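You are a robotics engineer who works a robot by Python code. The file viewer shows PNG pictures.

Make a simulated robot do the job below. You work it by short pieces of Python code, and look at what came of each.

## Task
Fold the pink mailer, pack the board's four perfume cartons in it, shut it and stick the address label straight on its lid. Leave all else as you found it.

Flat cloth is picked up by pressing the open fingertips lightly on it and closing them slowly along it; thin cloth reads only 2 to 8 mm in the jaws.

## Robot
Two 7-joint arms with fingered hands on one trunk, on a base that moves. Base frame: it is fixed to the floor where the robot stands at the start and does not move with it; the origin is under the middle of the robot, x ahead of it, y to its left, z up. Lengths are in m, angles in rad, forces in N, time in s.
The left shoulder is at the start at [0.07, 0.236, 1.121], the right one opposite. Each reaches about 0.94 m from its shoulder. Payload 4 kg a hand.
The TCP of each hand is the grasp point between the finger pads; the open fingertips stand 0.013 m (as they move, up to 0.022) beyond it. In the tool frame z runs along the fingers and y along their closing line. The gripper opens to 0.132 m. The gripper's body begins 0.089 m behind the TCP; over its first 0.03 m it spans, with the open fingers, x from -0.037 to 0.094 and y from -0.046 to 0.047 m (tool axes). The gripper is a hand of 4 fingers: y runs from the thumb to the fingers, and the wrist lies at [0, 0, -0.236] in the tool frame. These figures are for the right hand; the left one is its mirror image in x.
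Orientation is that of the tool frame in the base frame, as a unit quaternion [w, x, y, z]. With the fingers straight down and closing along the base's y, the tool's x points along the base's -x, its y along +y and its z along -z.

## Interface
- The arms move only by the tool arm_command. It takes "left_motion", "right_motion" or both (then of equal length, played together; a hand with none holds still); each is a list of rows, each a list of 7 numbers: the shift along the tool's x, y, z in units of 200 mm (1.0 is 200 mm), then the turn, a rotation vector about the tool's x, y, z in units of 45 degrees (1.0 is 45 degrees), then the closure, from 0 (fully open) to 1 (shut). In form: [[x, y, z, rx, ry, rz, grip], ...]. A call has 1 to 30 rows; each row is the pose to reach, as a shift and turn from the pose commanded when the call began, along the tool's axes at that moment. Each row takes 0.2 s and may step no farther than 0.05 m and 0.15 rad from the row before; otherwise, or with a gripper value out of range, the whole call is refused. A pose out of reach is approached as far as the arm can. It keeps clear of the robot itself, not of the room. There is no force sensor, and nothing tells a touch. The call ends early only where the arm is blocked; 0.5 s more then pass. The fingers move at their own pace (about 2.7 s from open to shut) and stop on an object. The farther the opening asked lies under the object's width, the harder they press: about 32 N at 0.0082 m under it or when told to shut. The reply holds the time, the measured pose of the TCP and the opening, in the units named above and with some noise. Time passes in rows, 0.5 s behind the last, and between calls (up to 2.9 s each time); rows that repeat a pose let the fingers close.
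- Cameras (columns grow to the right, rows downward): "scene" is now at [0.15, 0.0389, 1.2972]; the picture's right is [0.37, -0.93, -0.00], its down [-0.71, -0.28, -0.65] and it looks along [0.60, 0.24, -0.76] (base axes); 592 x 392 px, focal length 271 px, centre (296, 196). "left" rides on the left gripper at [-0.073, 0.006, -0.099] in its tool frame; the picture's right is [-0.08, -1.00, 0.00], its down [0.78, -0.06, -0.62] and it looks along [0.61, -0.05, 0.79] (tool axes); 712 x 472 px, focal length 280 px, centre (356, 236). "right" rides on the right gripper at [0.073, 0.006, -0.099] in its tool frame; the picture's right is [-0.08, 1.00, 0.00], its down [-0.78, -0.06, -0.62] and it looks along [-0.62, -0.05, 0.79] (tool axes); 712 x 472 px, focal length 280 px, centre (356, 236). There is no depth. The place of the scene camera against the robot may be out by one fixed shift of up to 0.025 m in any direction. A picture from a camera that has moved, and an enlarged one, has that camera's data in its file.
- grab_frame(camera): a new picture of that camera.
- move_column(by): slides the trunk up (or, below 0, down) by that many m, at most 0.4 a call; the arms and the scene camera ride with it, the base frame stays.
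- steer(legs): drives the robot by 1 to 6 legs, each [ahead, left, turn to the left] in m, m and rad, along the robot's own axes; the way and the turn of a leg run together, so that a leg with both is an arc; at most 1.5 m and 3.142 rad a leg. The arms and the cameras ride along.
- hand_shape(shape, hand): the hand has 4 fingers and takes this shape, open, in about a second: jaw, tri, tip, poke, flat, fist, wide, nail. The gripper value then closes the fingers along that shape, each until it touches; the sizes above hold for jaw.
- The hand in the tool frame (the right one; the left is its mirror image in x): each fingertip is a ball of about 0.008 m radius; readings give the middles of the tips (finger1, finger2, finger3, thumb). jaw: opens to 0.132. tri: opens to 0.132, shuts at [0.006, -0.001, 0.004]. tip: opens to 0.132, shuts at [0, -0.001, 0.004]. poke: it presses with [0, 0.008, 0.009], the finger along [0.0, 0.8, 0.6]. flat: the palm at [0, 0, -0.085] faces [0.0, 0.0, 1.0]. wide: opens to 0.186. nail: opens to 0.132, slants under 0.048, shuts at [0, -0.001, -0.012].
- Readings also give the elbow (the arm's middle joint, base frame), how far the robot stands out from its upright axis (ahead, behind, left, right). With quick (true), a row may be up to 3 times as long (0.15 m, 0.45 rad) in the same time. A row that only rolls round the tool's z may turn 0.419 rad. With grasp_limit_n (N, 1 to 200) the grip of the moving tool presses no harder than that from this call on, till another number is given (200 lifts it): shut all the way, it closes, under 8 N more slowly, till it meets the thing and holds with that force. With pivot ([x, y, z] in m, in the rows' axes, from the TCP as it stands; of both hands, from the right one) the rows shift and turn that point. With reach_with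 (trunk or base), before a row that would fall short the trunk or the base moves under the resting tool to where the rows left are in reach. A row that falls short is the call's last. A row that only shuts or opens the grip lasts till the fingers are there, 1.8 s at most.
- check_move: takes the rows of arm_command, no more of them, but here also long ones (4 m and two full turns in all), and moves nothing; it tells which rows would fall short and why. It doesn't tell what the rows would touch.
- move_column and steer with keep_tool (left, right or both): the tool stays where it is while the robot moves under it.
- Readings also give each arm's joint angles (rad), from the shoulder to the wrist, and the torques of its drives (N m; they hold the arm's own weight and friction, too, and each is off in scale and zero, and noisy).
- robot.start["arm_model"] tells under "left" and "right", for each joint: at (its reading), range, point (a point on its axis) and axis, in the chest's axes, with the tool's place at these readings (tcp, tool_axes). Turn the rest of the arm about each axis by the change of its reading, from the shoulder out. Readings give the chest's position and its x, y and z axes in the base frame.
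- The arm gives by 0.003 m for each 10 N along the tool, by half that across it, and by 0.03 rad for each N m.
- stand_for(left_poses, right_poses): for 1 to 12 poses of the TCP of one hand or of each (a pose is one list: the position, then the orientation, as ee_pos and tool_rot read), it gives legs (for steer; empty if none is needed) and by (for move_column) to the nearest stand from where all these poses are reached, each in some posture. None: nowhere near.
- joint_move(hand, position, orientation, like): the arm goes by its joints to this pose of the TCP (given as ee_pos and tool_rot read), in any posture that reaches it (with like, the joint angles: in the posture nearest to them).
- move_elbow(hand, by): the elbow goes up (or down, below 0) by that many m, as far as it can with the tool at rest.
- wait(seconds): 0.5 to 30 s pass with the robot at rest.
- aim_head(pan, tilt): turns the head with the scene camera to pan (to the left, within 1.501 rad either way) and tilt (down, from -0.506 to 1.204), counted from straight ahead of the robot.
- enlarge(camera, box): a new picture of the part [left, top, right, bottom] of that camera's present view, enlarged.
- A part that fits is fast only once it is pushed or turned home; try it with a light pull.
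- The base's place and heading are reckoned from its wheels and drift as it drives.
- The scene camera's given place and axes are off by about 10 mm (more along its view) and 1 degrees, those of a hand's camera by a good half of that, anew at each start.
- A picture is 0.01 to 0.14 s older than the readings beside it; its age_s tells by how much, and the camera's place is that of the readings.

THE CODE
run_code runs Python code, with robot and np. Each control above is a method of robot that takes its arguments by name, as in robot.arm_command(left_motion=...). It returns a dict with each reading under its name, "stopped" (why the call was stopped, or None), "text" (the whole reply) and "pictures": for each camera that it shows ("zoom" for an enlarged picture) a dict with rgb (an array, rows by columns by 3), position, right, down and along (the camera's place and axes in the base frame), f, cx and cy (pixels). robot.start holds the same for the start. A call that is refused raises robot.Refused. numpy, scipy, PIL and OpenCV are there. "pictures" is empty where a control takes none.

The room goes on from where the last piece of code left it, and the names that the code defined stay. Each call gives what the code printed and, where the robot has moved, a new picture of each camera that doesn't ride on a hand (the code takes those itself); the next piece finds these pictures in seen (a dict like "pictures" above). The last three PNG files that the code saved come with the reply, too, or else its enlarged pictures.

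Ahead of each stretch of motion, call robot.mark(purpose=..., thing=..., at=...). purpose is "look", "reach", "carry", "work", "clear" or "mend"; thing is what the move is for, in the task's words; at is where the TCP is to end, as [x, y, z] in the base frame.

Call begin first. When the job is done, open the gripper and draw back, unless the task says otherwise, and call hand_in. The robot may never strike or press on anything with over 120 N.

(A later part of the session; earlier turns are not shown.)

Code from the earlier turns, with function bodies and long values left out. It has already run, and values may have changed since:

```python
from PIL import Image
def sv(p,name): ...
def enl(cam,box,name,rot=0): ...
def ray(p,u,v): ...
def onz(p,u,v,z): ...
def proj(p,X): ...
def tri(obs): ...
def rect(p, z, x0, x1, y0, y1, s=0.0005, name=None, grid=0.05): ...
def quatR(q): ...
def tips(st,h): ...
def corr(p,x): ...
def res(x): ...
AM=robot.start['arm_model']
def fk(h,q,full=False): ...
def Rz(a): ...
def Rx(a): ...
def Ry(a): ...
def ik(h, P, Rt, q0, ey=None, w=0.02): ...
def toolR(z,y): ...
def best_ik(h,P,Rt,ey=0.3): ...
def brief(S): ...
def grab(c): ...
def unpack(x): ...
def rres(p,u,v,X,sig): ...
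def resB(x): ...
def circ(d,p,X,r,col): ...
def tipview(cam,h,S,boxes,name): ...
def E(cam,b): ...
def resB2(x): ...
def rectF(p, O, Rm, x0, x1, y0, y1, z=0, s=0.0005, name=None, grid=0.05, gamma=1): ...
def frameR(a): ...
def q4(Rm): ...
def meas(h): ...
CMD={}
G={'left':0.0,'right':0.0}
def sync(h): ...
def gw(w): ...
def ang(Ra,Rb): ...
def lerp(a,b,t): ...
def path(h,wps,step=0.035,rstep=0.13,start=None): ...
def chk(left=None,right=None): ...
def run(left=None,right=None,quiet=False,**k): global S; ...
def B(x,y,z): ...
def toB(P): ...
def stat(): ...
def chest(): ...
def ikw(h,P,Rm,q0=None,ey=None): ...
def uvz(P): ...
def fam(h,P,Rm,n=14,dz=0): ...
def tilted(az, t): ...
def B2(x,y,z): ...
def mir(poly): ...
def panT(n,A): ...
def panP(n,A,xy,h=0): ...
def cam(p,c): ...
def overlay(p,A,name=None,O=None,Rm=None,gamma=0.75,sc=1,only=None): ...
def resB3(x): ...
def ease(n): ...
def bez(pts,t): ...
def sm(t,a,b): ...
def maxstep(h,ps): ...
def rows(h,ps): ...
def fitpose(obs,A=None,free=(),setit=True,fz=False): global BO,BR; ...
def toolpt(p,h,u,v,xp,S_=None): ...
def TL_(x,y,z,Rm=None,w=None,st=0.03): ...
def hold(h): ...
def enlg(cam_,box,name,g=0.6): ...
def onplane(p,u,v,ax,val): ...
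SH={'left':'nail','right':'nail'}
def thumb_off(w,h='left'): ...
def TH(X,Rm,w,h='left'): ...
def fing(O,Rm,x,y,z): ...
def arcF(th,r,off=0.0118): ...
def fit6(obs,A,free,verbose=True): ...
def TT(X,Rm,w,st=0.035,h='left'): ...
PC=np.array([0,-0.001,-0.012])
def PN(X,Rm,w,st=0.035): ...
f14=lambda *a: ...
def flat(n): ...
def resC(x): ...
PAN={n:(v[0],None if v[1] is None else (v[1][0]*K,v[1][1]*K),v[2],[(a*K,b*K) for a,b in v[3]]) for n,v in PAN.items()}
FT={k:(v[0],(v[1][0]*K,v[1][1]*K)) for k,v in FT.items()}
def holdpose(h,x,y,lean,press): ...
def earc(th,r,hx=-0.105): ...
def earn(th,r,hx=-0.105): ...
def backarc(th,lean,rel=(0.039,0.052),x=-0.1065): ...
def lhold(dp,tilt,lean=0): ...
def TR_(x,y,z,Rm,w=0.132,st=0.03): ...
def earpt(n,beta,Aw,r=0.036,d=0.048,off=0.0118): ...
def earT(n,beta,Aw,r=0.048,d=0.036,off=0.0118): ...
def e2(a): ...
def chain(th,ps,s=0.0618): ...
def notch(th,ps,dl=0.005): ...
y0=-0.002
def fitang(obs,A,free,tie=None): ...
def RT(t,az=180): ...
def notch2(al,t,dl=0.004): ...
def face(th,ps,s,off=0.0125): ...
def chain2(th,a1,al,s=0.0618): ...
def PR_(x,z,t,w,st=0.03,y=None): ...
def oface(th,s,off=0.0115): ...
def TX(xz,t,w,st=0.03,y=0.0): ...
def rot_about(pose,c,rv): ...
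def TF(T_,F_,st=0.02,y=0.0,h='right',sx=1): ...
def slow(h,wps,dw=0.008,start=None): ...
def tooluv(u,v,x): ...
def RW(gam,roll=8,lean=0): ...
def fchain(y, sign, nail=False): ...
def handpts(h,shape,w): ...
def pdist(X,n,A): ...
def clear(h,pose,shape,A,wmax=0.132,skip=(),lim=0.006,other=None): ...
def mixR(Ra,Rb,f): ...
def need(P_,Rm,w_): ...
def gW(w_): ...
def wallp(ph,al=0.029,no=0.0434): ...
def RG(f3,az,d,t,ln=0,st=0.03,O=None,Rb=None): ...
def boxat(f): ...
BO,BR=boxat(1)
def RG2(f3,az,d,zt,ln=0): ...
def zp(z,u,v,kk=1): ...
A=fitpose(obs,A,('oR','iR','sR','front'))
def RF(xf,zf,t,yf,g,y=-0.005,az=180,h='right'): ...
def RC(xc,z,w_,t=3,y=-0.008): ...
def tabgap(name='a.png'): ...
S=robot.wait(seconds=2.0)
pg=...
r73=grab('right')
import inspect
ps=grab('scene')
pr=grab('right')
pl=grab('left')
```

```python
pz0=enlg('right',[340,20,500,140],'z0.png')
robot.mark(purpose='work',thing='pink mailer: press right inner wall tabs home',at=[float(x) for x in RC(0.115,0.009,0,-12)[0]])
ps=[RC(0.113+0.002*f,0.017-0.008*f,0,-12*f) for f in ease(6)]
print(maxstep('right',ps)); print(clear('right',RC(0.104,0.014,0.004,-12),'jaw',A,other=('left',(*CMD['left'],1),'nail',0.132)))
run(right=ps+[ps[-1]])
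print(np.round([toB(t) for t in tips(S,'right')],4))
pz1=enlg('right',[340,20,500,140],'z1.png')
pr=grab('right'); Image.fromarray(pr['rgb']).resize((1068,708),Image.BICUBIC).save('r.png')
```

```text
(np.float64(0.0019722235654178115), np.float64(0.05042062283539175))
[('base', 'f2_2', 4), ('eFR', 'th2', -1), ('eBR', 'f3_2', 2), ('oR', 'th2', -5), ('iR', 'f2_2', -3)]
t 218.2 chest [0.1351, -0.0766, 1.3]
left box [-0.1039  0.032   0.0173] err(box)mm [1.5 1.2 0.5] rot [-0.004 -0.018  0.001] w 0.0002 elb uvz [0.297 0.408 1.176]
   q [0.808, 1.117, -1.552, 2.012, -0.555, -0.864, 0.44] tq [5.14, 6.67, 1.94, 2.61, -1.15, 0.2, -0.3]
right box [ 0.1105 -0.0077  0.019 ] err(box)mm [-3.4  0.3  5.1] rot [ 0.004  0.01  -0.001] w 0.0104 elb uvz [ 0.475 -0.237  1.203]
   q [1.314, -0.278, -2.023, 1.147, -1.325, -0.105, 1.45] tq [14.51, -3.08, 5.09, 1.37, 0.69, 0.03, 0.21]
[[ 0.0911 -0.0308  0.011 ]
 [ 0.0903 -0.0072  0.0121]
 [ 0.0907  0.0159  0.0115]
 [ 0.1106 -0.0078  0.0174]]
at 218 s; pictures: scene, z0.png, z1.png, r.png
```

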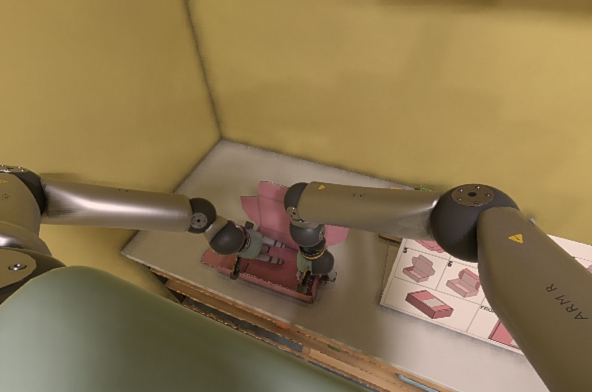

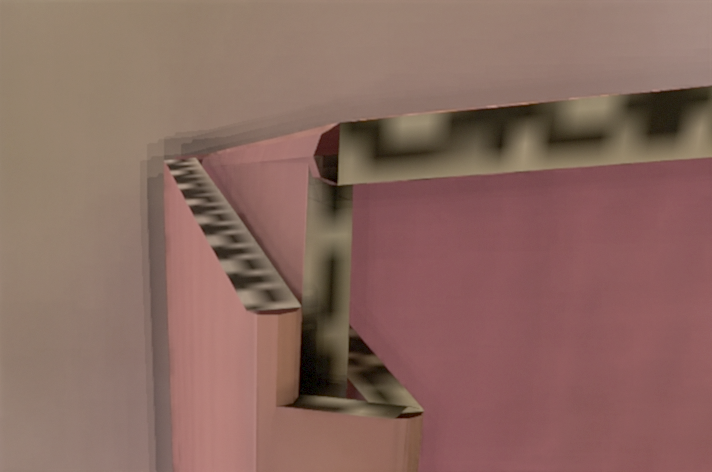

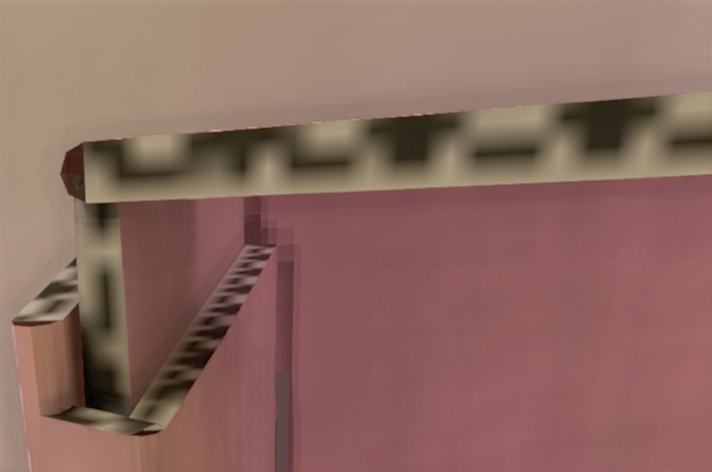

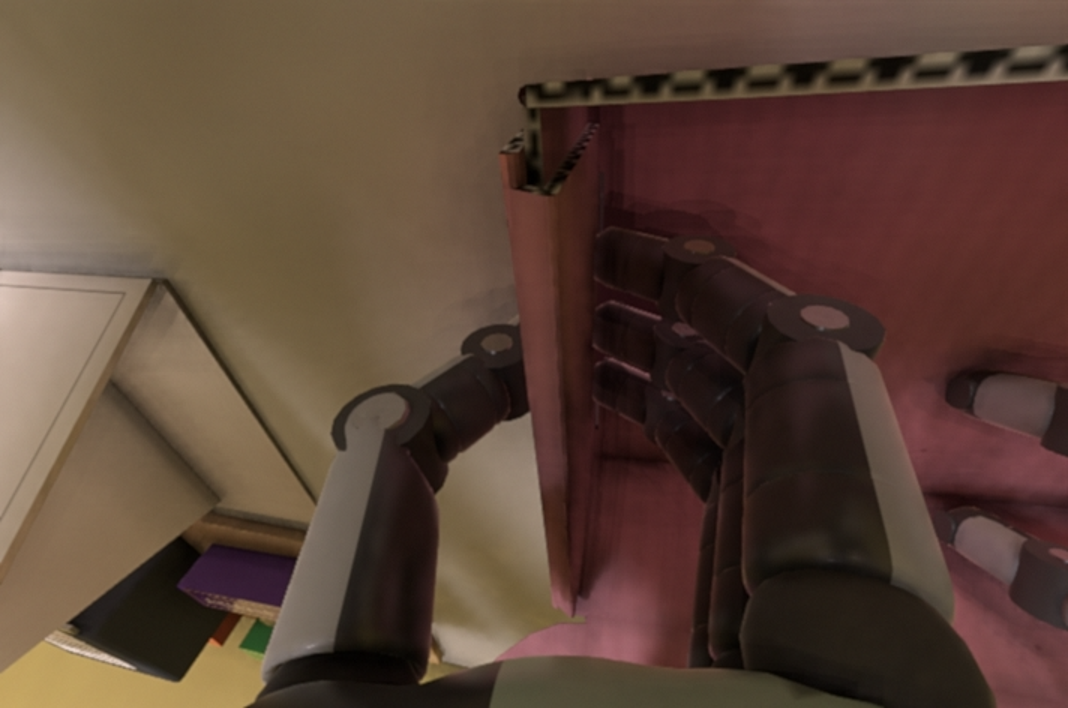

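```python
pz1=enlg('right',[345,76,455,170],'z0.png',0.5)
pz2=enlg('right',[345,240,455,330],'z1.png',0.5)
pz3=enlg('right',[340,350,440,430],'z2.png',0.5)
```

```text
at 218 s; pictures: z0.png, z1.png, z2.png
```

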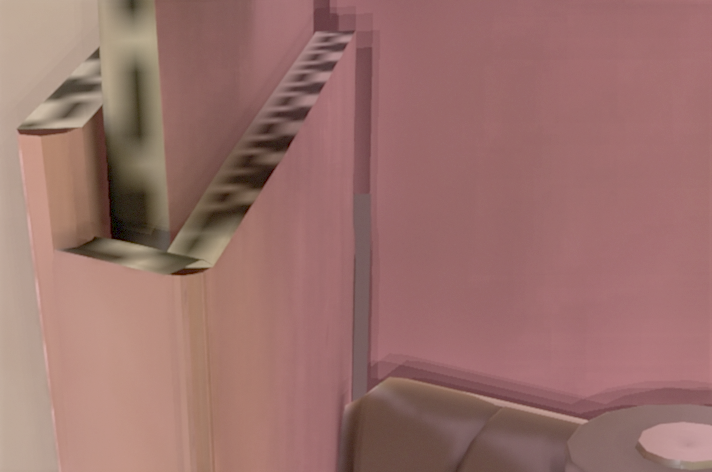

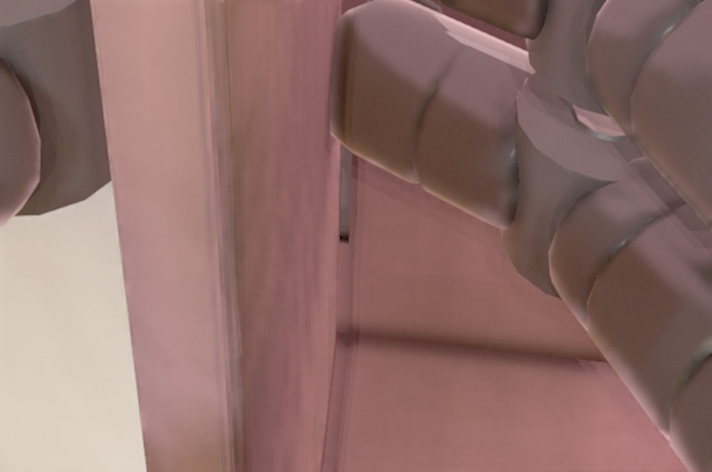

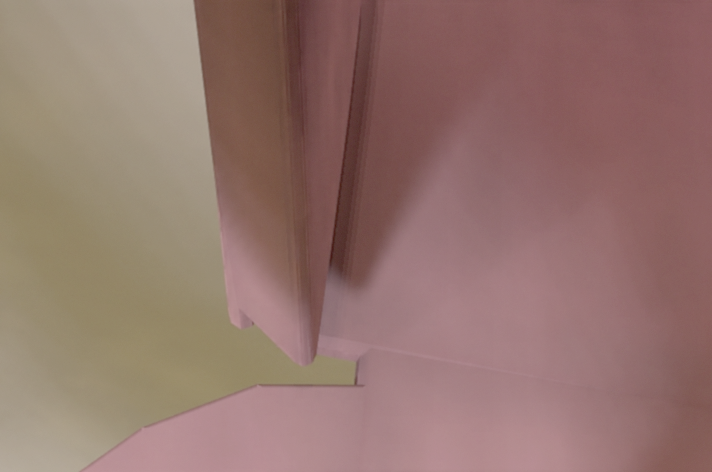

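```python
def zc(cam_,box,name,lo=1,hi=99,up=1):
    p=E(cam_,box); a=p['rgb'].astype(float); l,h_=np.percentile(a,lo),np.percentile(a,hi)
    im=Image.fromarray(np.clip(((a-l)/(h_-l)).clip(0,1)**0.8*255,0,255).astype(np.uint8))
    if up!=1: im=im.resize((int(im.width*up),int(im.height*up)),Image.BICUBIC)
    im.save(name); return p
pa=zc('right',[365,272,430,325],'z0.png')
pb=zc('right',[372,78,432,150],'z1.png')
print(pa['f'],pa['cx'],pa['cy'],pa['rgb'].shape,toB(pa['position']))
```

```text
2494.5 -13.6 -320.6 (472, 712, 3) [ 0.0844 -0.0819  0.1133]
at 218 s; pictures: z0.png, z1.png
```

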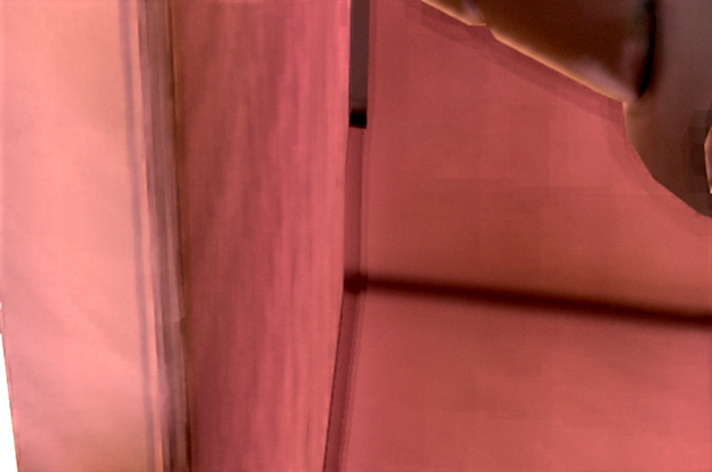

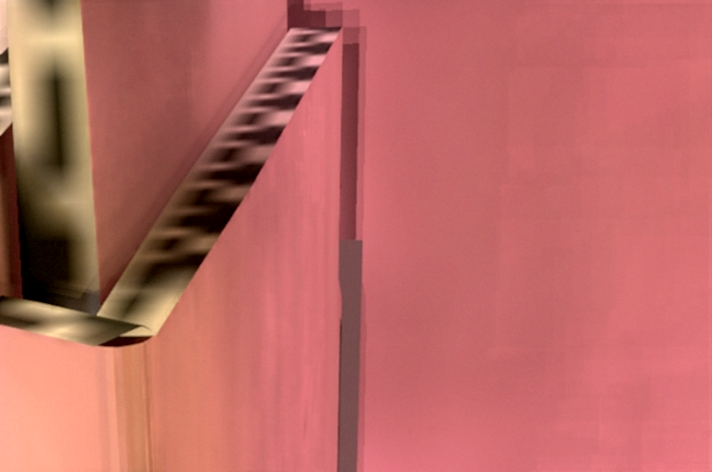

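```python
ps=[RC(0.115-0.003*f,0.009-0.011*f,0,-12) for f in ease(5)]
run(right=ps+[ps[-1]]*2)
print(np.round([toB(t) for t in tips(S,'right')],4))
pa=zc('right',[365,272,430,325],'z0.png')
pb=zc('right',[372,78,432,150],'z1.png')
pz3=enlg('right',[340,350,440,430],'z2.png',0.5)
```

```text
t 219.7 chest [0.1347, -0.0788, 1.2992]
left box [-0.1036  0.0319  0.0174] err(box)mm [1.7 1.  0.6] rot [-0.004 -0.018  0.001] w 0.0002 elb uvz [0.297 0.408 1.174]
   q [0.808, 1.115, -1.552, 2.007, -0.553, -0.86, 0.438] tq [5.53, 6.42, 2.08, 2.86, -1.14, 0.4, -0.35]
right box [ 0.1112 -0.0083  0.0148] err(box)mm [ 0.2 -0.3 11.9] rot [0.002 0.012 0.001] w 0.0118 elb uvz [ 0.47  -0.235  1.196]
   q [1.304, -0.29, -2.028, 1.119, -1.318, -0.103, 1.433] tq [7.57, -3.87, 2.95, 1.01, 3.99, -0.39, 0.22]
[[ 0.0929 -0.0316  0.0083]
 [ 0.0924 -0.0086  0.0078]
 [ 0.091   0.0153  0.0088]
 [ 0.1118 -0.0084  0.0128]]
at 220 s; pictures: scene, z0.png, z1.png, z2.png
```

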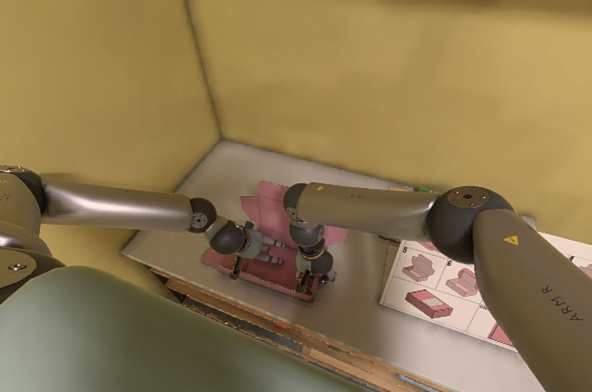

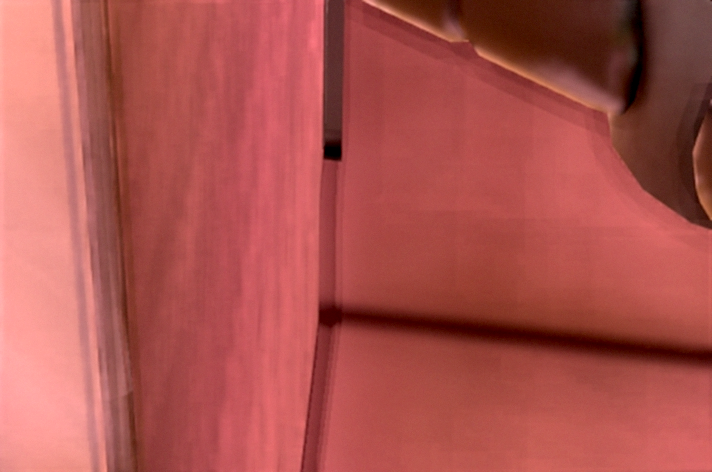

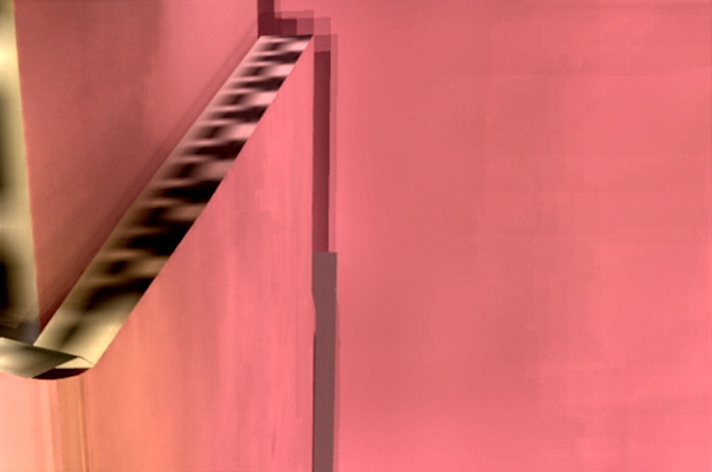

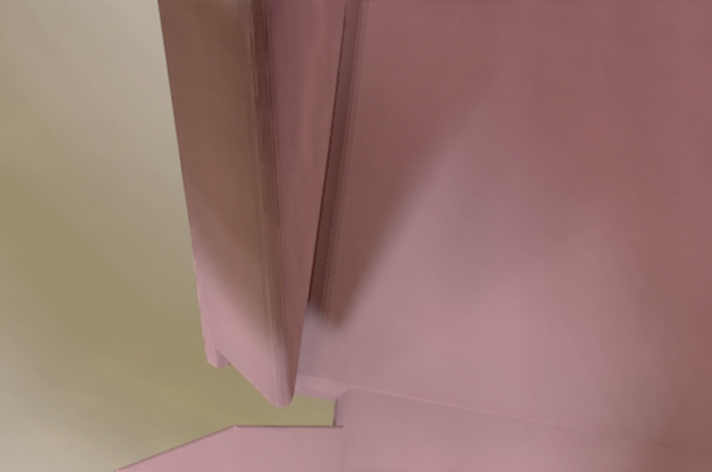

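```python
def edge_x(p,v0,v1,x0,x1,step=4):
    a=p['rgb'].astype(float)[...,0]; out=[]
    for v in range(v0,v1,step):
        r=a[v:v+step,x0:x1].mean(0); g=-(r[1:]-r[:-1]); i=int(g.argmax()); lo=max(i-3,0); w=np.clip(g[lo:i+4],0,None)
        out.append((v+step//2,round(float(x0+0.5+lo+(w*np.arange(len(w))).sum()/w.sum()),1)))
    return out
pa=E('right',[362,276,427,319])
print(edge_x(pa,0,470,325,385,8))
a=pa['rgb'].astype(float); l,h_=np.percentile(a,1),np.percentile(a,99)
im=Image.fromarray(np.clip(((a-l)/(h_-l)).clip(0,1)**0.8*255,0,255).astype(np.uint8))
im.crop((300,0,420,472)).resize((720,944),Image.BICUBIC).save('z0.png')
pb=E('right',[372,78,432,150])
print(edge_x(pb,30,470,295,330,8))
```

```text
[(4, 348.4), (12, 348.3), (20, 348.3), (28, 348.3), (36, 348.2), (44, 348.1), (52, 348.1), (60, 348.0), (68, 347.9), (76, 347.7), (84, 347.5), (92, 347.5), (100, 347.3), (108, 347.3), (116, 347.3), (124, 347.2), (132, 347.4), (140, 348.3), (148, 348.0), (156, 347.0), (164, 346.1), (172, 345.6), (180, 344.8), (188, 344.0), (196, 343.6), (204, 343.4), (212, 343.2), (220, 343.5), (228, 343.1), (236, 343.3), (244, 342.7), (252, 342.6), (260, 342.5), (268, 342.3), (276, 342.3), (284, 342.4), (292, 342.4), (300, 342.2), (308, 342.2), (316, 342.2), (324, 342.2), (332, 342.3), (340, 342.3), (348, 342.2), (356, 341.4), (364, 340.1), (372, 339.0), (380, 338.0), (388, 337.3), (396, 336.2), (404, 335.4), (412, 334.5), (420, 333.7), (428, 332.7), (436, 331.6), (444, 330.6), (452, 329.8), (460, 328.8), (468, 327.9)]
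[(34, 306.5), (42, 313.6), (50, 313.4), (58, 313.3), (66, 313.2), (74, 313.2), (82, 313.2), (90, 313.1), (98, 312.7), (106, 312.6), (114, 312.5), (122, 312.6), (130, 312.6), (138, 312.4), (146, 312.3), (154, 312.3), (162, 312.2), (170, 312.2), (178, 312.1), (186, 312.1), (194, 311.9), (202, 311.7), (210, 311.4), (218, 311.6), (226, 311.6), (234, 311.4), (242, 311.5), (250, 311.5), (258, 311.3), (266, 311.4), (274, 311.4), (282, 311.2), (290, 311.3), (298, 312.3), (306, 313.9), (314, 314.9), (322, 314.9), (330, 314.3), (338, 312.9), (346, 312.7), (354, 312.6), (362, 312.4), (370, 312.4), (378, 312.4), (386, 312.2), (394, 312.2), (402, 312.2), (410, 312.1), (418, 312.1), (426, 312.0), (434, 311.8), (442, 311.7), (450, 311.5), (458, 311.4), (466, 311.4)]
at 220 s; pictures: z0.png
```

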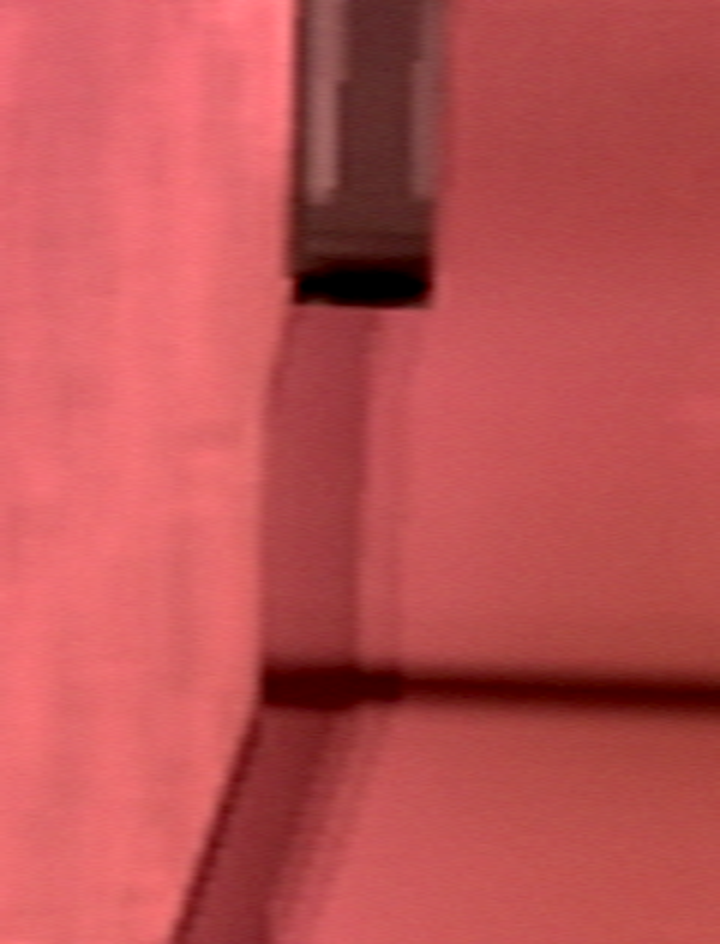

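```python
pr=grab('right'); pl=grab('left'); psn=enlg('scene',[190,170,370,310],'s.png',0.7)
Image.fromarray(np.clip((pr['rgb']/255.)**0.6*255,0,255).astype(np.uint8)).resize((1068,708),Image.BICUBIC).save('r.png')
overlay(cam(pr,'r'),A,'o.png',sc=1.5)
prc=cam(pr,'r'); pac=cam(pa,'r'); pbc=cam(pb,'r')
print('slot back end',onplane(pac,372,152,2,0),'crease',onplane(pac,420,345,2,0),'slot front end',onplane(pbc,336,253,2,0))
```

```text
slot back end [0.0958 0.0499 0.    ] crease [0.0927 0.0665 0.    ] slot front end [ 0.0962 -0.051   0.    ]
at 220 s; pictures: s.png, r.png, o.png
```

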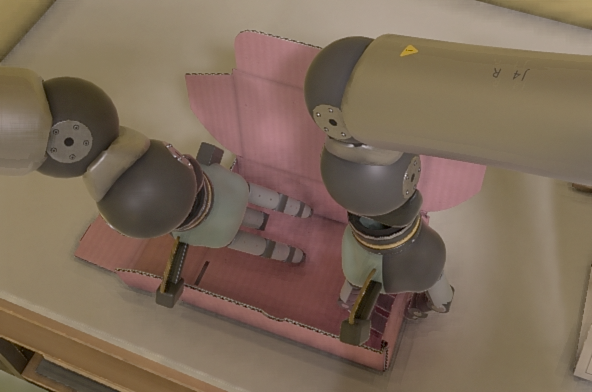

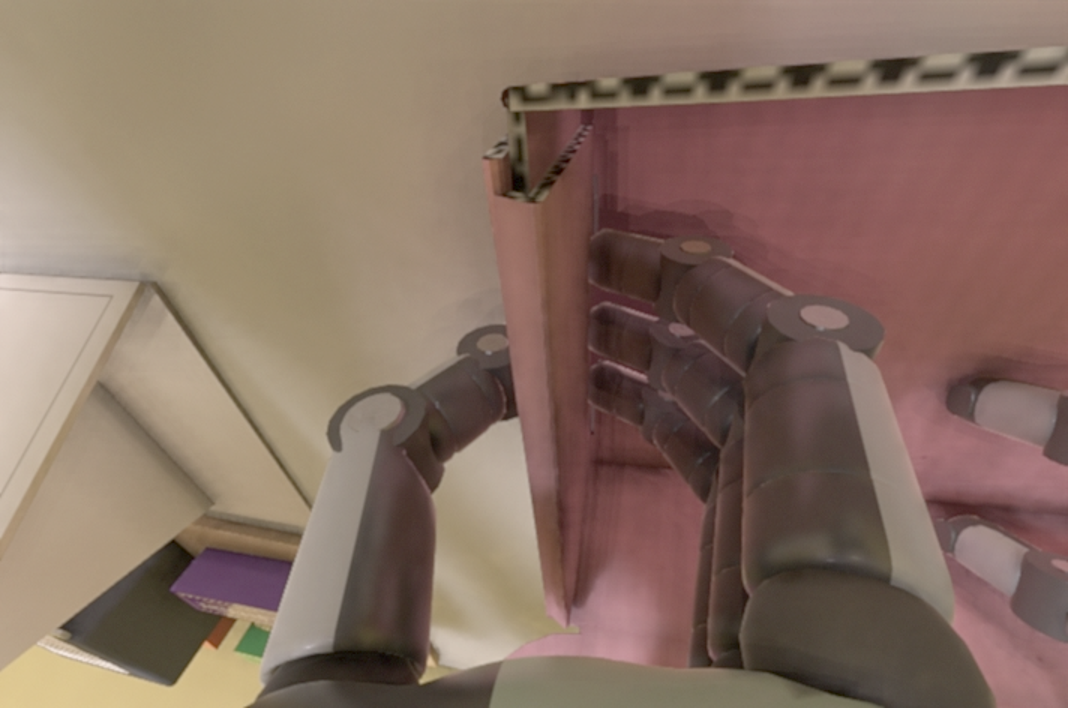

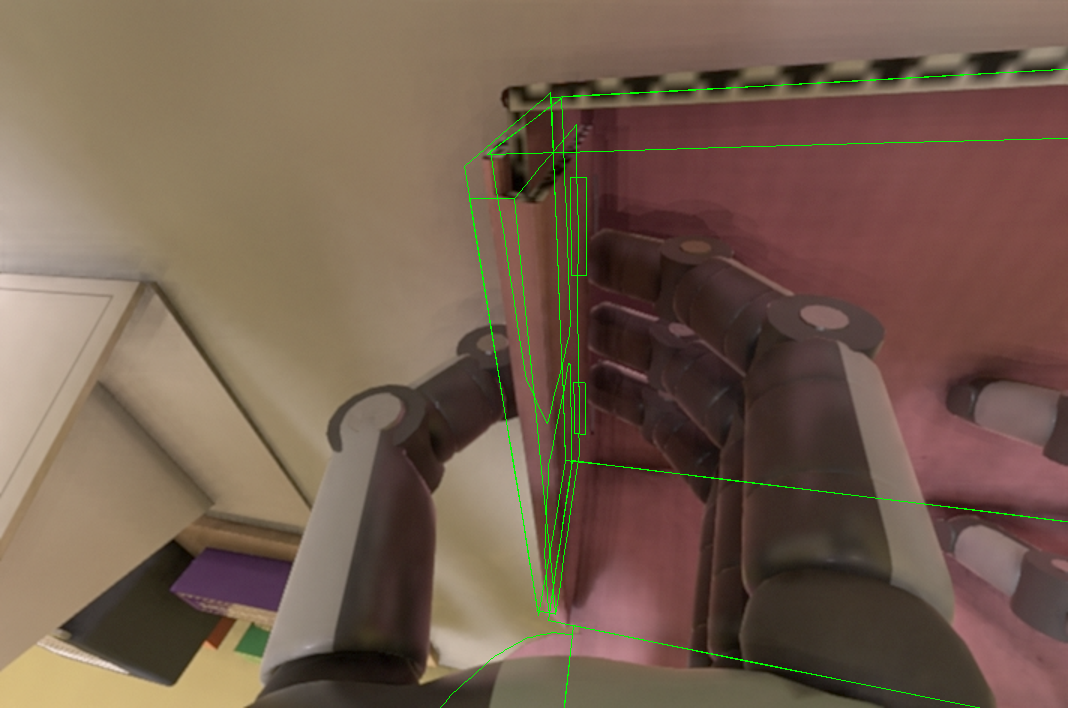

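```python
BO=B(-0.0033,0,0)
def spz(tag=''):
    pa=E('right',[362,270,437,320]); 
    a=pa['rgb'].astype(float); l,h_=np.percentile(a,1),np.percentile(a,99)
    Image.fromarray(np.clip(((a-l)/(h_-l)).clip(0,1)**0.8*255,0,255).astype(np.uint8)).save('z0.png')
    pb=enlg('right',[320,45,440,150],'z1.png',0.55); pz3=enlg('right',[335,360,435,440],'z2.png',0.5)
    return pa,pb,pz3
ps=[RC(0.1153-0.004*f,-0.002+0.010*f,0,-12) for f in ease(4)]
run(right=ps+[ps[-1]]*6,grasp_limit_n=7)
print(np.round([toB(t) for t in tips(S,'right')],4))
pa,pb,pz3=spz()
```

```text
t 221.8 chest [0.1353, -0.0772, 1.2996]
left box [-0.1004  0.0319  0.0174] err(box)mm [1.6 1.1 0.6] rot [-0.005 -0.018  0.001] w 0.0002 elb uvz [0.297 0.407 1.173]
   q [0.808, 1.117, -1.552, 2.014, -0.555, -0.864, 0.442] tq [5.46, 7.01, 2.48, 2.55, -0.86, 0.48, -0.42]
right box [ 0.112  -0.007   0.0166] err(box)mm [1.7 1.  3.7] rot [-0.     0.     0.001] w 0.0106 elb uvz [ 0.474 -0.231  1.2  ]
   q [1.306, -0.3, -2.026, 1.11, -1.333, -0.099, 1.44] tq [15.89, -5.31, 8.02, 1.77, 2.22, 0.04, 0.23]
[[ 0.0924 -0.0292  0.0077]
 [ 0.092  -0.0069  0.0083]
 [ 0.0918  0.0158  0.0084]
 [ 0.117  -0.0068  0.0139]]
at 222 s; pictures: scene, z0.png, z1.png, z2.png
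```

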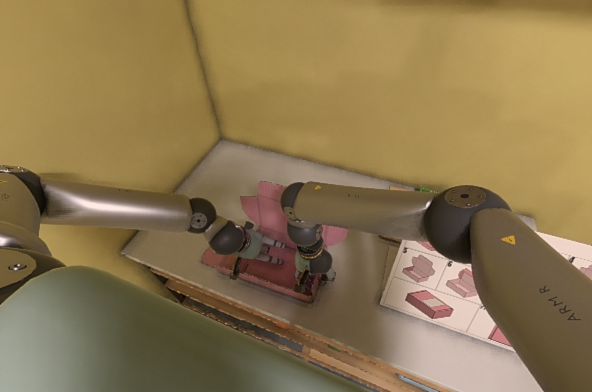

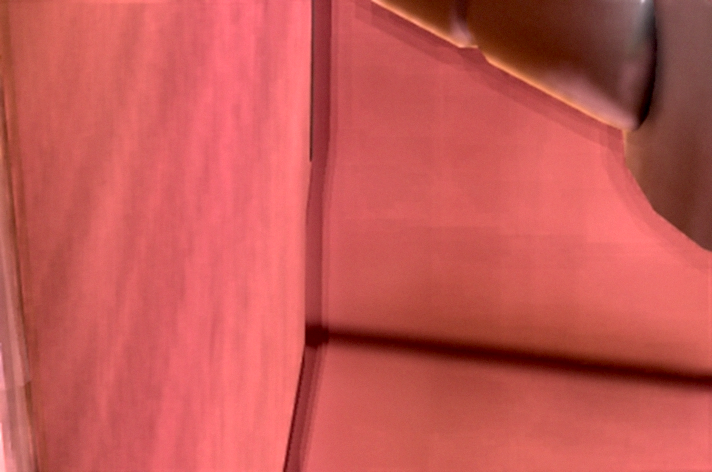

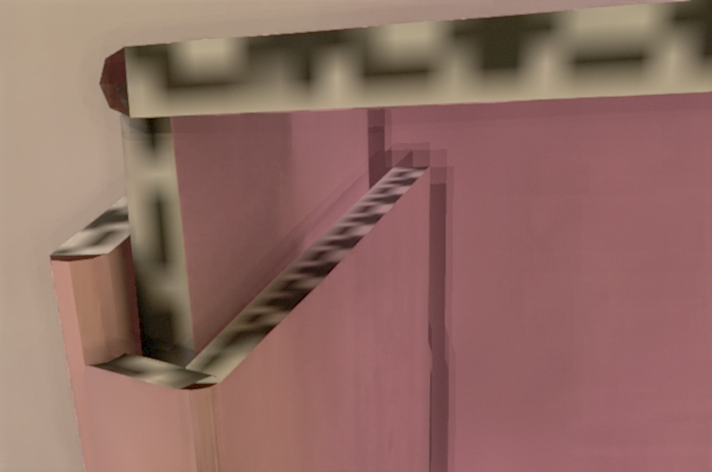

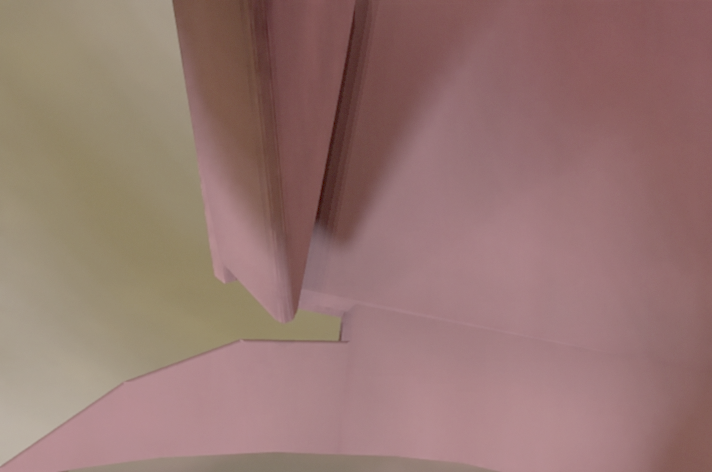

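```python
A.update(front=81,back=86,eBL=68,sR=55,iR=125)
RH=RC(0.112,-0.004,0,-5)
SHl=SH['left']; SH['left']='jaw'
wE=0.06
def FLp(beta,fr,az=8,t=40,r=0.048,d=0.038,off=0.0118,st=0.02):
    Aw=dict(A,front=fr); T=earT('eFL',beta,Aw,r,d,off); return TL_(*T,BR@tilted(az,t),wE,st)
RHc=RC(0.112,0.008,0.008,-5)
q=S['left_joint angles']
for beta,fr,az in ((-12,81,8),(0,88,8),(30,90,8),(60,90,6),(90,90,4),(120,90,0),(145,90,-3),(160,90,-6),(170,90,-8)):
    p=FLp(beta,fr,az); q,ep,er,pts=ikw('left',p[0],p[1],q)
    print(beta,np.round(earT('eFL',beta,dict(A,front=fr),0.048,0.038),3),clear('left',p[:3],'jaw',dict(A,front=fr,eFL=max(beta,-5)),other=('right',RHc,'jaw',0.132)),np.round(q,2),round(ep,4),uvz(pts[3]))
SH['left']=SHl
print(AM['left']['range'])
```

```text
-12 [-0.149 -0.096  0.034] [('eFL', 'th1', 3)] [ 0.18  1.48 -0.94  1.94 -0.56  0.3   0.46] 0.0 [0.193 0.454 1.249]
0 [-0.153 -0.082  0.038] [('eFL', 'th2', -1)] [ 0.23  1.46 -0.94  1.91 -0.61  0.31  0.46] 0.0 [0.197 0.453 1.243]
30 [-0.152 -0.055  0.038] [('eFL', 'th2', -2)] [ 0.39  1.41 -1.03  1.84 -0.68  0.32  0.47] 0.0 [0.211 0.449 1.23 ]
60 [-0.139 -0.033  0.038] [('eFL', 'th2', -2)] [ 0.57  1.34 -1.16  1.79 -0.74  0.32  0.46] 0.0 [0.233 0.442 1.218]
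90 [-0.117 -0.02   0.038] [('eFL', 'th2', -2)] [ 0.67  1.29 -1.24  1.78 -0.77  0.3   0.47] 0.0 [0.251 0.435 1.208]
120 [-0.091 -0.021  0.038] [('eFL', 'th2', -2)] [ 0.75  1.24 -1.31  1.79 -0.8   0.28  0.46] 0.0 [0.267 0.429 1.202]
145 [-0.072 -0.031  0.038] [('eFL', 'th2', -2)] [ 0.77  1.22 -1.33  1.82 -0.81  0.26  0.45] 0.0 [0.273 0.426 1.198]
160 [-0.063 -0.041  0.038] [('eFL', 'th2', -2)] [ 0.79  1.21 -1.36  1.84 -0.82  0.26  0.42] 0.0 [0.277 0.424 1.198]
170 [-0.059 -0.049  0.038] [('eFL', 'th2', -1)] [ 0.8   1.21 -1.38  1.86 -0.83  0.25  0.4 ] 0.0 [0.278 0.424 1.198]
[[-1.15192, 2.96706], [-0.40143, 2.56563], [-2.56563, 2.56563], [0.03491, 2.51327], [-1.46608, 1.46608], [-2.00713, 2.00713], [-3.00197, 3.00197]]
at 222 s; pictures: none, as the robot has not moved
```

```python
p0=FLp(-16,81,8)
robot.mark(purpose='reach',thing='pink mailer: front-left ear',at=[float(x) for x in p0[0]])
run(right=[lerp((*CMD['right'],1),RH,f) for f in ease(4)],quiet=True)
S=robot.hand_shape(shape='jaw',hand='left'); SH['left']='jaw'; G['left']=0.0
print(np.round([toB(t) for t in tips(S,'left')],4))
p0=FLp(-16,81,8)
Rm0=CMD['left'][1]; R1=BR@tilted(8,40)
w1=TL_(-0.18,0.0,0.05,mixR(Rm0,R1,0.45),0.115,0.03)
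w2=TL_(-0.178,-0.05,0.08,mixR(Rm0,R1,0.85),0.09,0.035)
w3=TL_(-0.160,-0.105,0.075,R1,0.07,0.035)
ps=path('left',[w1,w2,w3,(*p0[:3],0.02)])
for p in ps: print(np.round(toB(p[0]),3),clear('left',p,'jaw',A,other=('right',RHc,'jaw',0.132)))
print(maxstep('left',ps))
```

```text
[[-0.0184  0.0123  0.0063]
 [-0.0365  0.0357  0.0116]
 [-0.0273  0.055   0.0245]
 [-0.1712  0.0339  0.0172]]
[-0.107  0.02   0.036] []
[-0.111  0.01   0.055] []
[-0.116 -0.     0.074] []
[-0.122 -0.016  0.087] []
[-0.128 -0.031  0.101] []
[-0.134 -0.046  0.114] []
[-0.131 -0.074  0.111] []
[-0.128 -0.101  0.107] []
[-0.125 -0.099  0.092] []
[-0.122 -0.097  0.078] []
[-0.12  -0.095  0.063] [('eFL', 'th1', 6)]
(np.float64(0.027409015533949897), np.float64(0.12922058390025687))
at 224 s; pictures: scene
```

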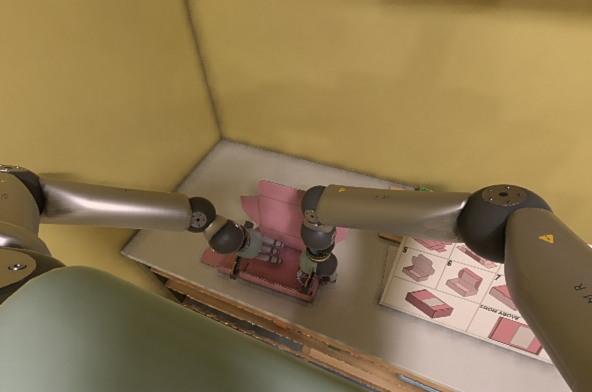

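```python
ok=run(left=ps,quiet=True)
robot.mark(purpose='work',thing='pink mailer: fold front-left ear in',at=[float(x) for x in FLp(45,90,7)[0]])
ps2=path('left',[FLp(-3,84,8,st=0.008),FLp(5,90,8,st=0.006),FLp(20,90,8,st=0.008),FLp(35,90,8,st=0.01),FLp(45,90,7,st=0.01)])
if ok: run(left=ps2)
print(np.round([toB(t) for t in tips(S,'left')],4)); print(np.round([toB(t) for t in tips(S,'right')],4))
pr=grab('right'); overlay(cam(pr,'r'),dict(A,front=90),'r.png',sc=1.5,only=['front','back','base'])
pl=grab('left'); overlay(cam(pl,'l'),dict(A,front=90,eFL=45),'l.png',sc=1.5)
pz3=enlg('right',[335,360,435,440],'z2.png',0.5)
```

```text
t 229.6 chest [0.1347, -0.0767, 1.297]
left box [-0.1189 -0.0389  0.0638] err(box)mm [ 0.   0.5 -3.3] rot [-0.003  0.007  0.002] w 0.0601 elb uvz [0.235 0.446 1.237]
   q [0.867, 1.4, -1.545, 1.834, -0.611, 0.339, 0.517] tq [8.54, 10.15, 8.38, 2.37, 0.89, 0.72, -0.07]
right box [ 0.109  -0.0081  0.0125] err(box)mm [-2.6 -0.1 11.5] rot [ 0.005  0.015 -0.005] w 0.0107 elb uvz [ 0.488 -0.277  1.203]
   q [1.325, -0.171, -2.005, 1.276, -1.201, -0.134, 1.452] tq [8.92, -3.64, 2.94, 1.0, 2.1, -0.24, 0.26]
[[-0.0835 -0.058   0.0845]
 [-0.0873 -0.0349  0.0834]
 [-0.0898 -0.0125  0.0837]
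 [-0.1479 -0.0423  0.0357]]
[[ 0.0881 -0.032   0.0089]
 [ 0.0905 -0.0075  0.0092]
 [ 0.0898  0.0154  0.0097]
 [ 0.1144 -0.0078  0.0092]]
at 230 s; pictures: scene, r.png, l.png, z2.png
```

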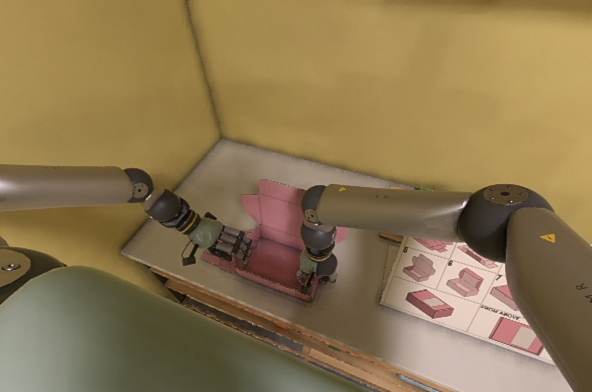

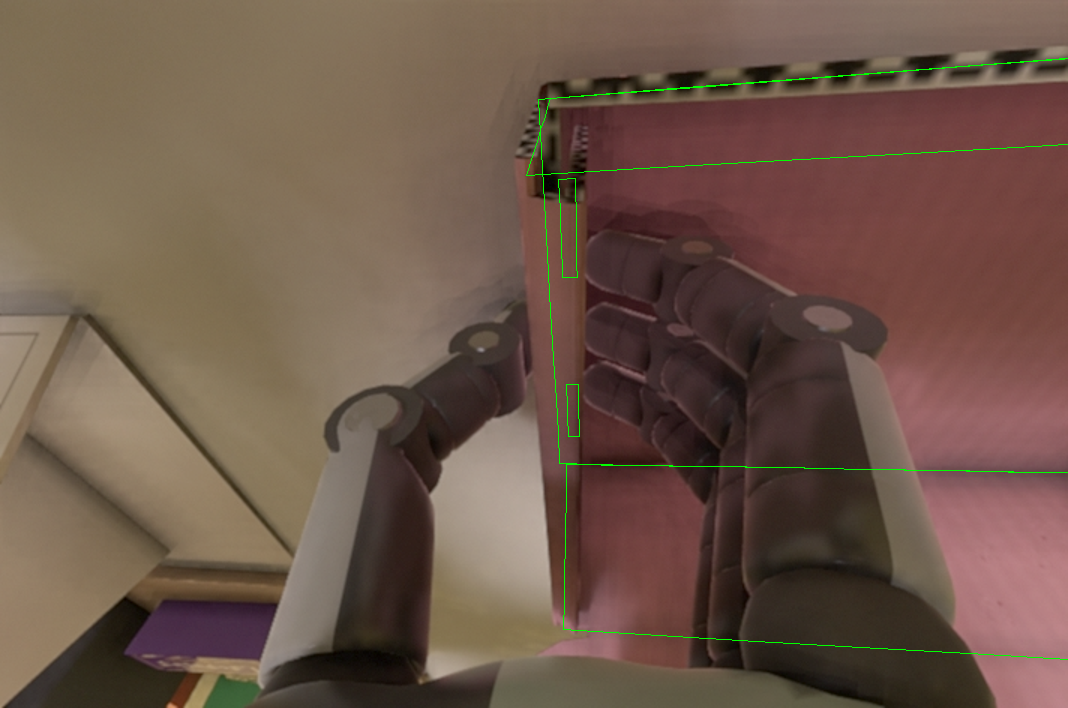

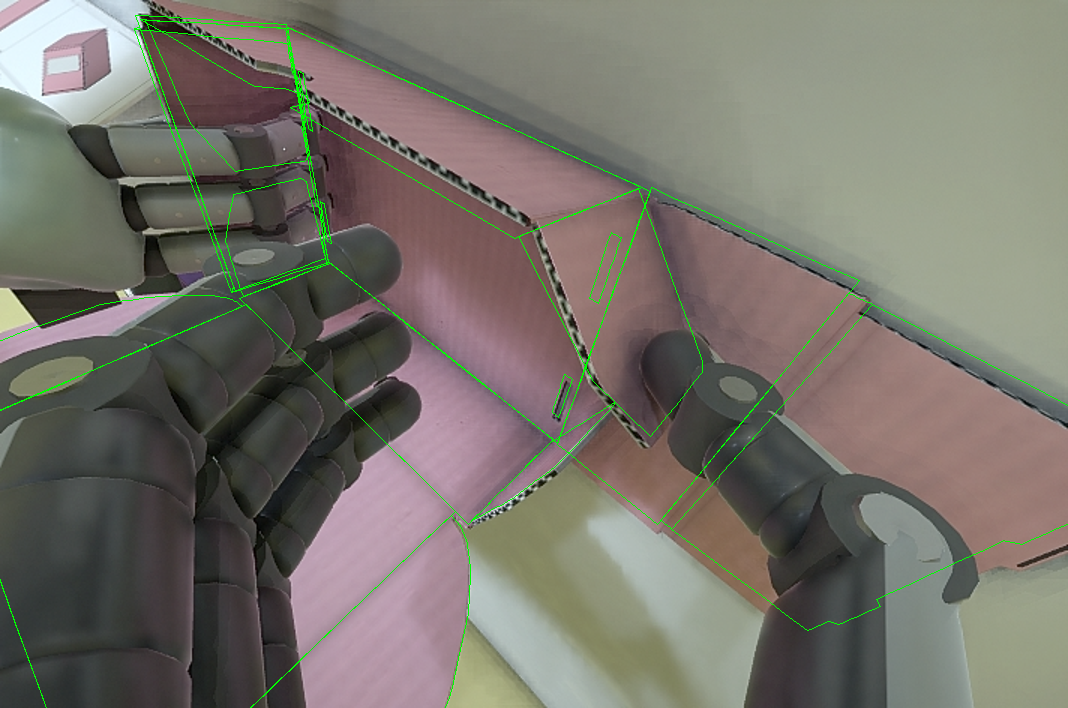

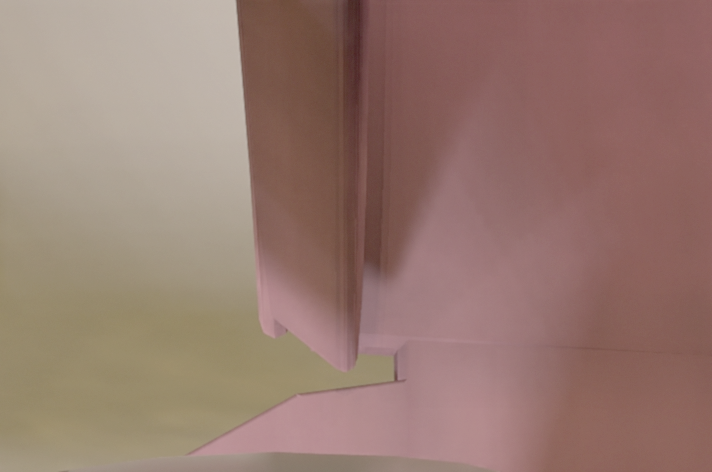

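```python
robot.mark(purpose='work',thing='pink mailer: fold front-left ear in',at=[float(x) for x in FLp(168,82,-8)[0]])
ps2=[FLp(b,82,np.interp(b,[45,90,120,170],[7,4,0,-8]))[:3] for b in (58,72,86,100,114,128,140,150,158,164,168)]
print(maxstep('left',ps2))
run(left=ps2+[ps2[-1]]*2)
print(np.round([toB(t) for t in tips(S,'left')],4))
pl=grab('left'); overlay(cam(pl,'l'),dict(A,front=81,eFL=168),'l.png',sc=1.5)
```

```text
(np.float64(0.012439063908258564), np.float64(0.03630284844148206))
t 232.4 chest [0.1351, -0.0766, 1.297]
left box [-0.0322 -0.0548  0.0658] err(box)mm [-0.4  1.6 -3.9] rot [-0.008  0.005  0.002] w 0.0599 elb uvz [0.283 0.427 1.21 ]
   q [0.916, 1.225, -1.527, 1.885, -0.778, 0.26, 0.445] tq [11.1, 7.35, 7.75, 2.73, 0.47, 0.86, 0.03]
right box [ 0.1091 -0.0081  0.0126] err(box)mm [-2.4 -0.1 11.6] rot [ 0.003  0.017 -0.003] w 0.011 elb uvz [ 0.488 -0.277  1.203]
   q [1.326, -0.171, -2.005, 1.278, -1.201, -0.134, 1.454] tq [9.72, -2.75, 2.54, 1.01, 1.62, -0.19, 0.27]
[[-0.0029 -0.0821  0.0867]
 [-0.0007 -0.0589  0.0855]
 [ 0.0026 -0.0365  0.0857]
 [-0.061  -0.0509  0.0376]]
at 232 s; pictures: scene, l.png
```

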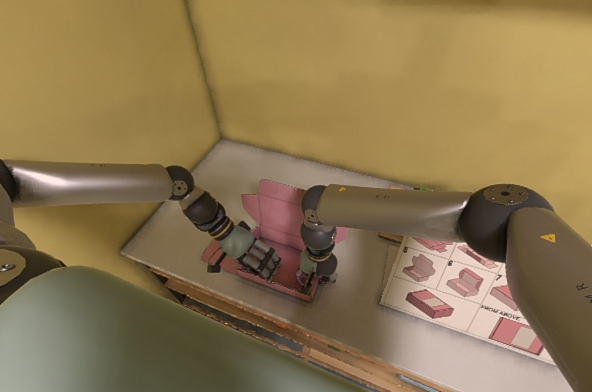

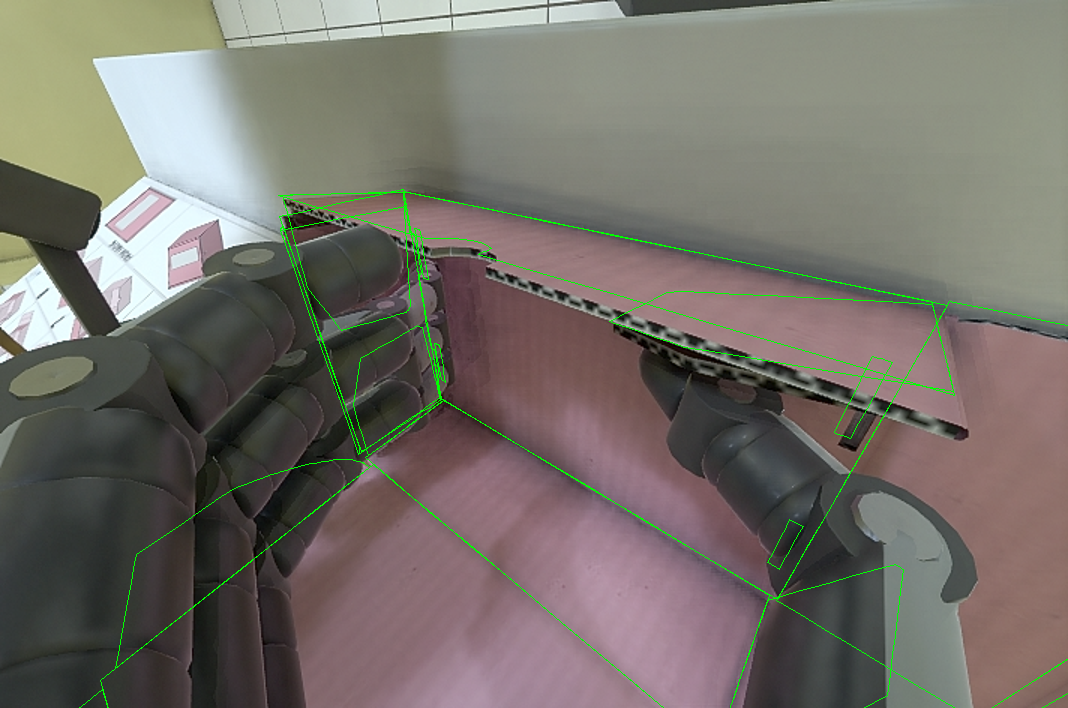

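```python
Rw=BR@tilted(5,40)
pw=TL_(-0.03,-0.0795,0.052,Rw,wE,0.004)
robot.mark(purpose='work',thing='pink mailer: stand front wall upright',at=[float(x) for x in pw[0]])
ps=path('left',[TL_(-0.058,-0.043,0.058,BR@tilted(-4,40),wE,0.022),TL_(-0.052,-0.05,0.082,BR@tilted(0,40),wE,0.025),TL_(-0.04,-0.095,0.082,Rw,wE,0.025),TL_(-0.03,-0.099,0.054,Rw,wE,0.018),TL_(-0.03,-0.090,0.053,Rw,wE,0.009),pw])
for p in ps: print(np.round(toB(p[0]),3),clear('left',p,'jaw',dict(A,eFL=75),other=('right',RHc,'jaw',0.132)))
run(left=ps+[ps[-1]])
print(np.round([toB(t) for t in tips(S,'left')],4))
pr=grab('right'); overlay(cam(pr,'r'),dict(A,front=90),'r.png',sc=1.5,only=['front','back','base'])
pl=grab('left'); overlay(cam(pl,'l'),dict(A,front=90,eFL=75),'l.png',sc=1.5)
pz3=enlg('right',[335,360,435,440],'z2.png',0.5)
```

```text
[-0.03  -0.045  0.087] []
[-0.027 -0.047  0.099] []
[-0.024 -0.05   0.111] []
[-0.018 -0.071  0.111] []
[-0.012 -0.093  0.111] []
[-0.007 -0.095  0.097] []
[-0.002 -0.097  0.083] []
[-0.002 -0.092  0.083] [('front', 'th1', 4)]
[-0.002 -0.088  0.082] [('front', 'th1', -1)]
[-0.002 -0.084  0.082] [('front', 'th1', -4)]
[-0.002 -0.081  0.081] [('front', 'th2', -7)]
[-0.002 -0.077  0.081] [('front', 'th2', -11)]
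t 235.1 chest [0.1342, -0.0769, 1.2971]
left box [-0.0033 -0.0793  0.0762] err(box)mm [-1.6 -2.3 -4.9] rot [-0.012  0.008  0.002] w 0.0599 elb uvz [0.255 0.438 1.214]
   q [0.801, 1.307, -1.499, 2.096, -0.592, 0.049, 0.67] tq [10.5, 8.2, 8.99, 2.87, 1.68, 0.13, -0.15]
right box [ 0.109  -0.0081  0.0126] err(box)mm [-2.5 -0.1 11.6] rot [ 0.003  0.017 -0.003] w 0.011 elb uvz [ 0.488 -0.277  1.203]
   q [1.325, -0.171, -2.005, 1.274, -1.199, -0.134, 1.452] tq [9.72, -3.53, 3.02, 1.45, 1.44, 0.17, 0.2]
[[ 0.0315 -0.0993  0.097 ]
 [ 0.0285 -0.0762  0.0958]
 [ 0.0268 -0.0537  0.0958]
 [-0.0324 -0.0819  0.0481]]
at 235 s; pictures: scene, r.png, l.png, z2.png
```

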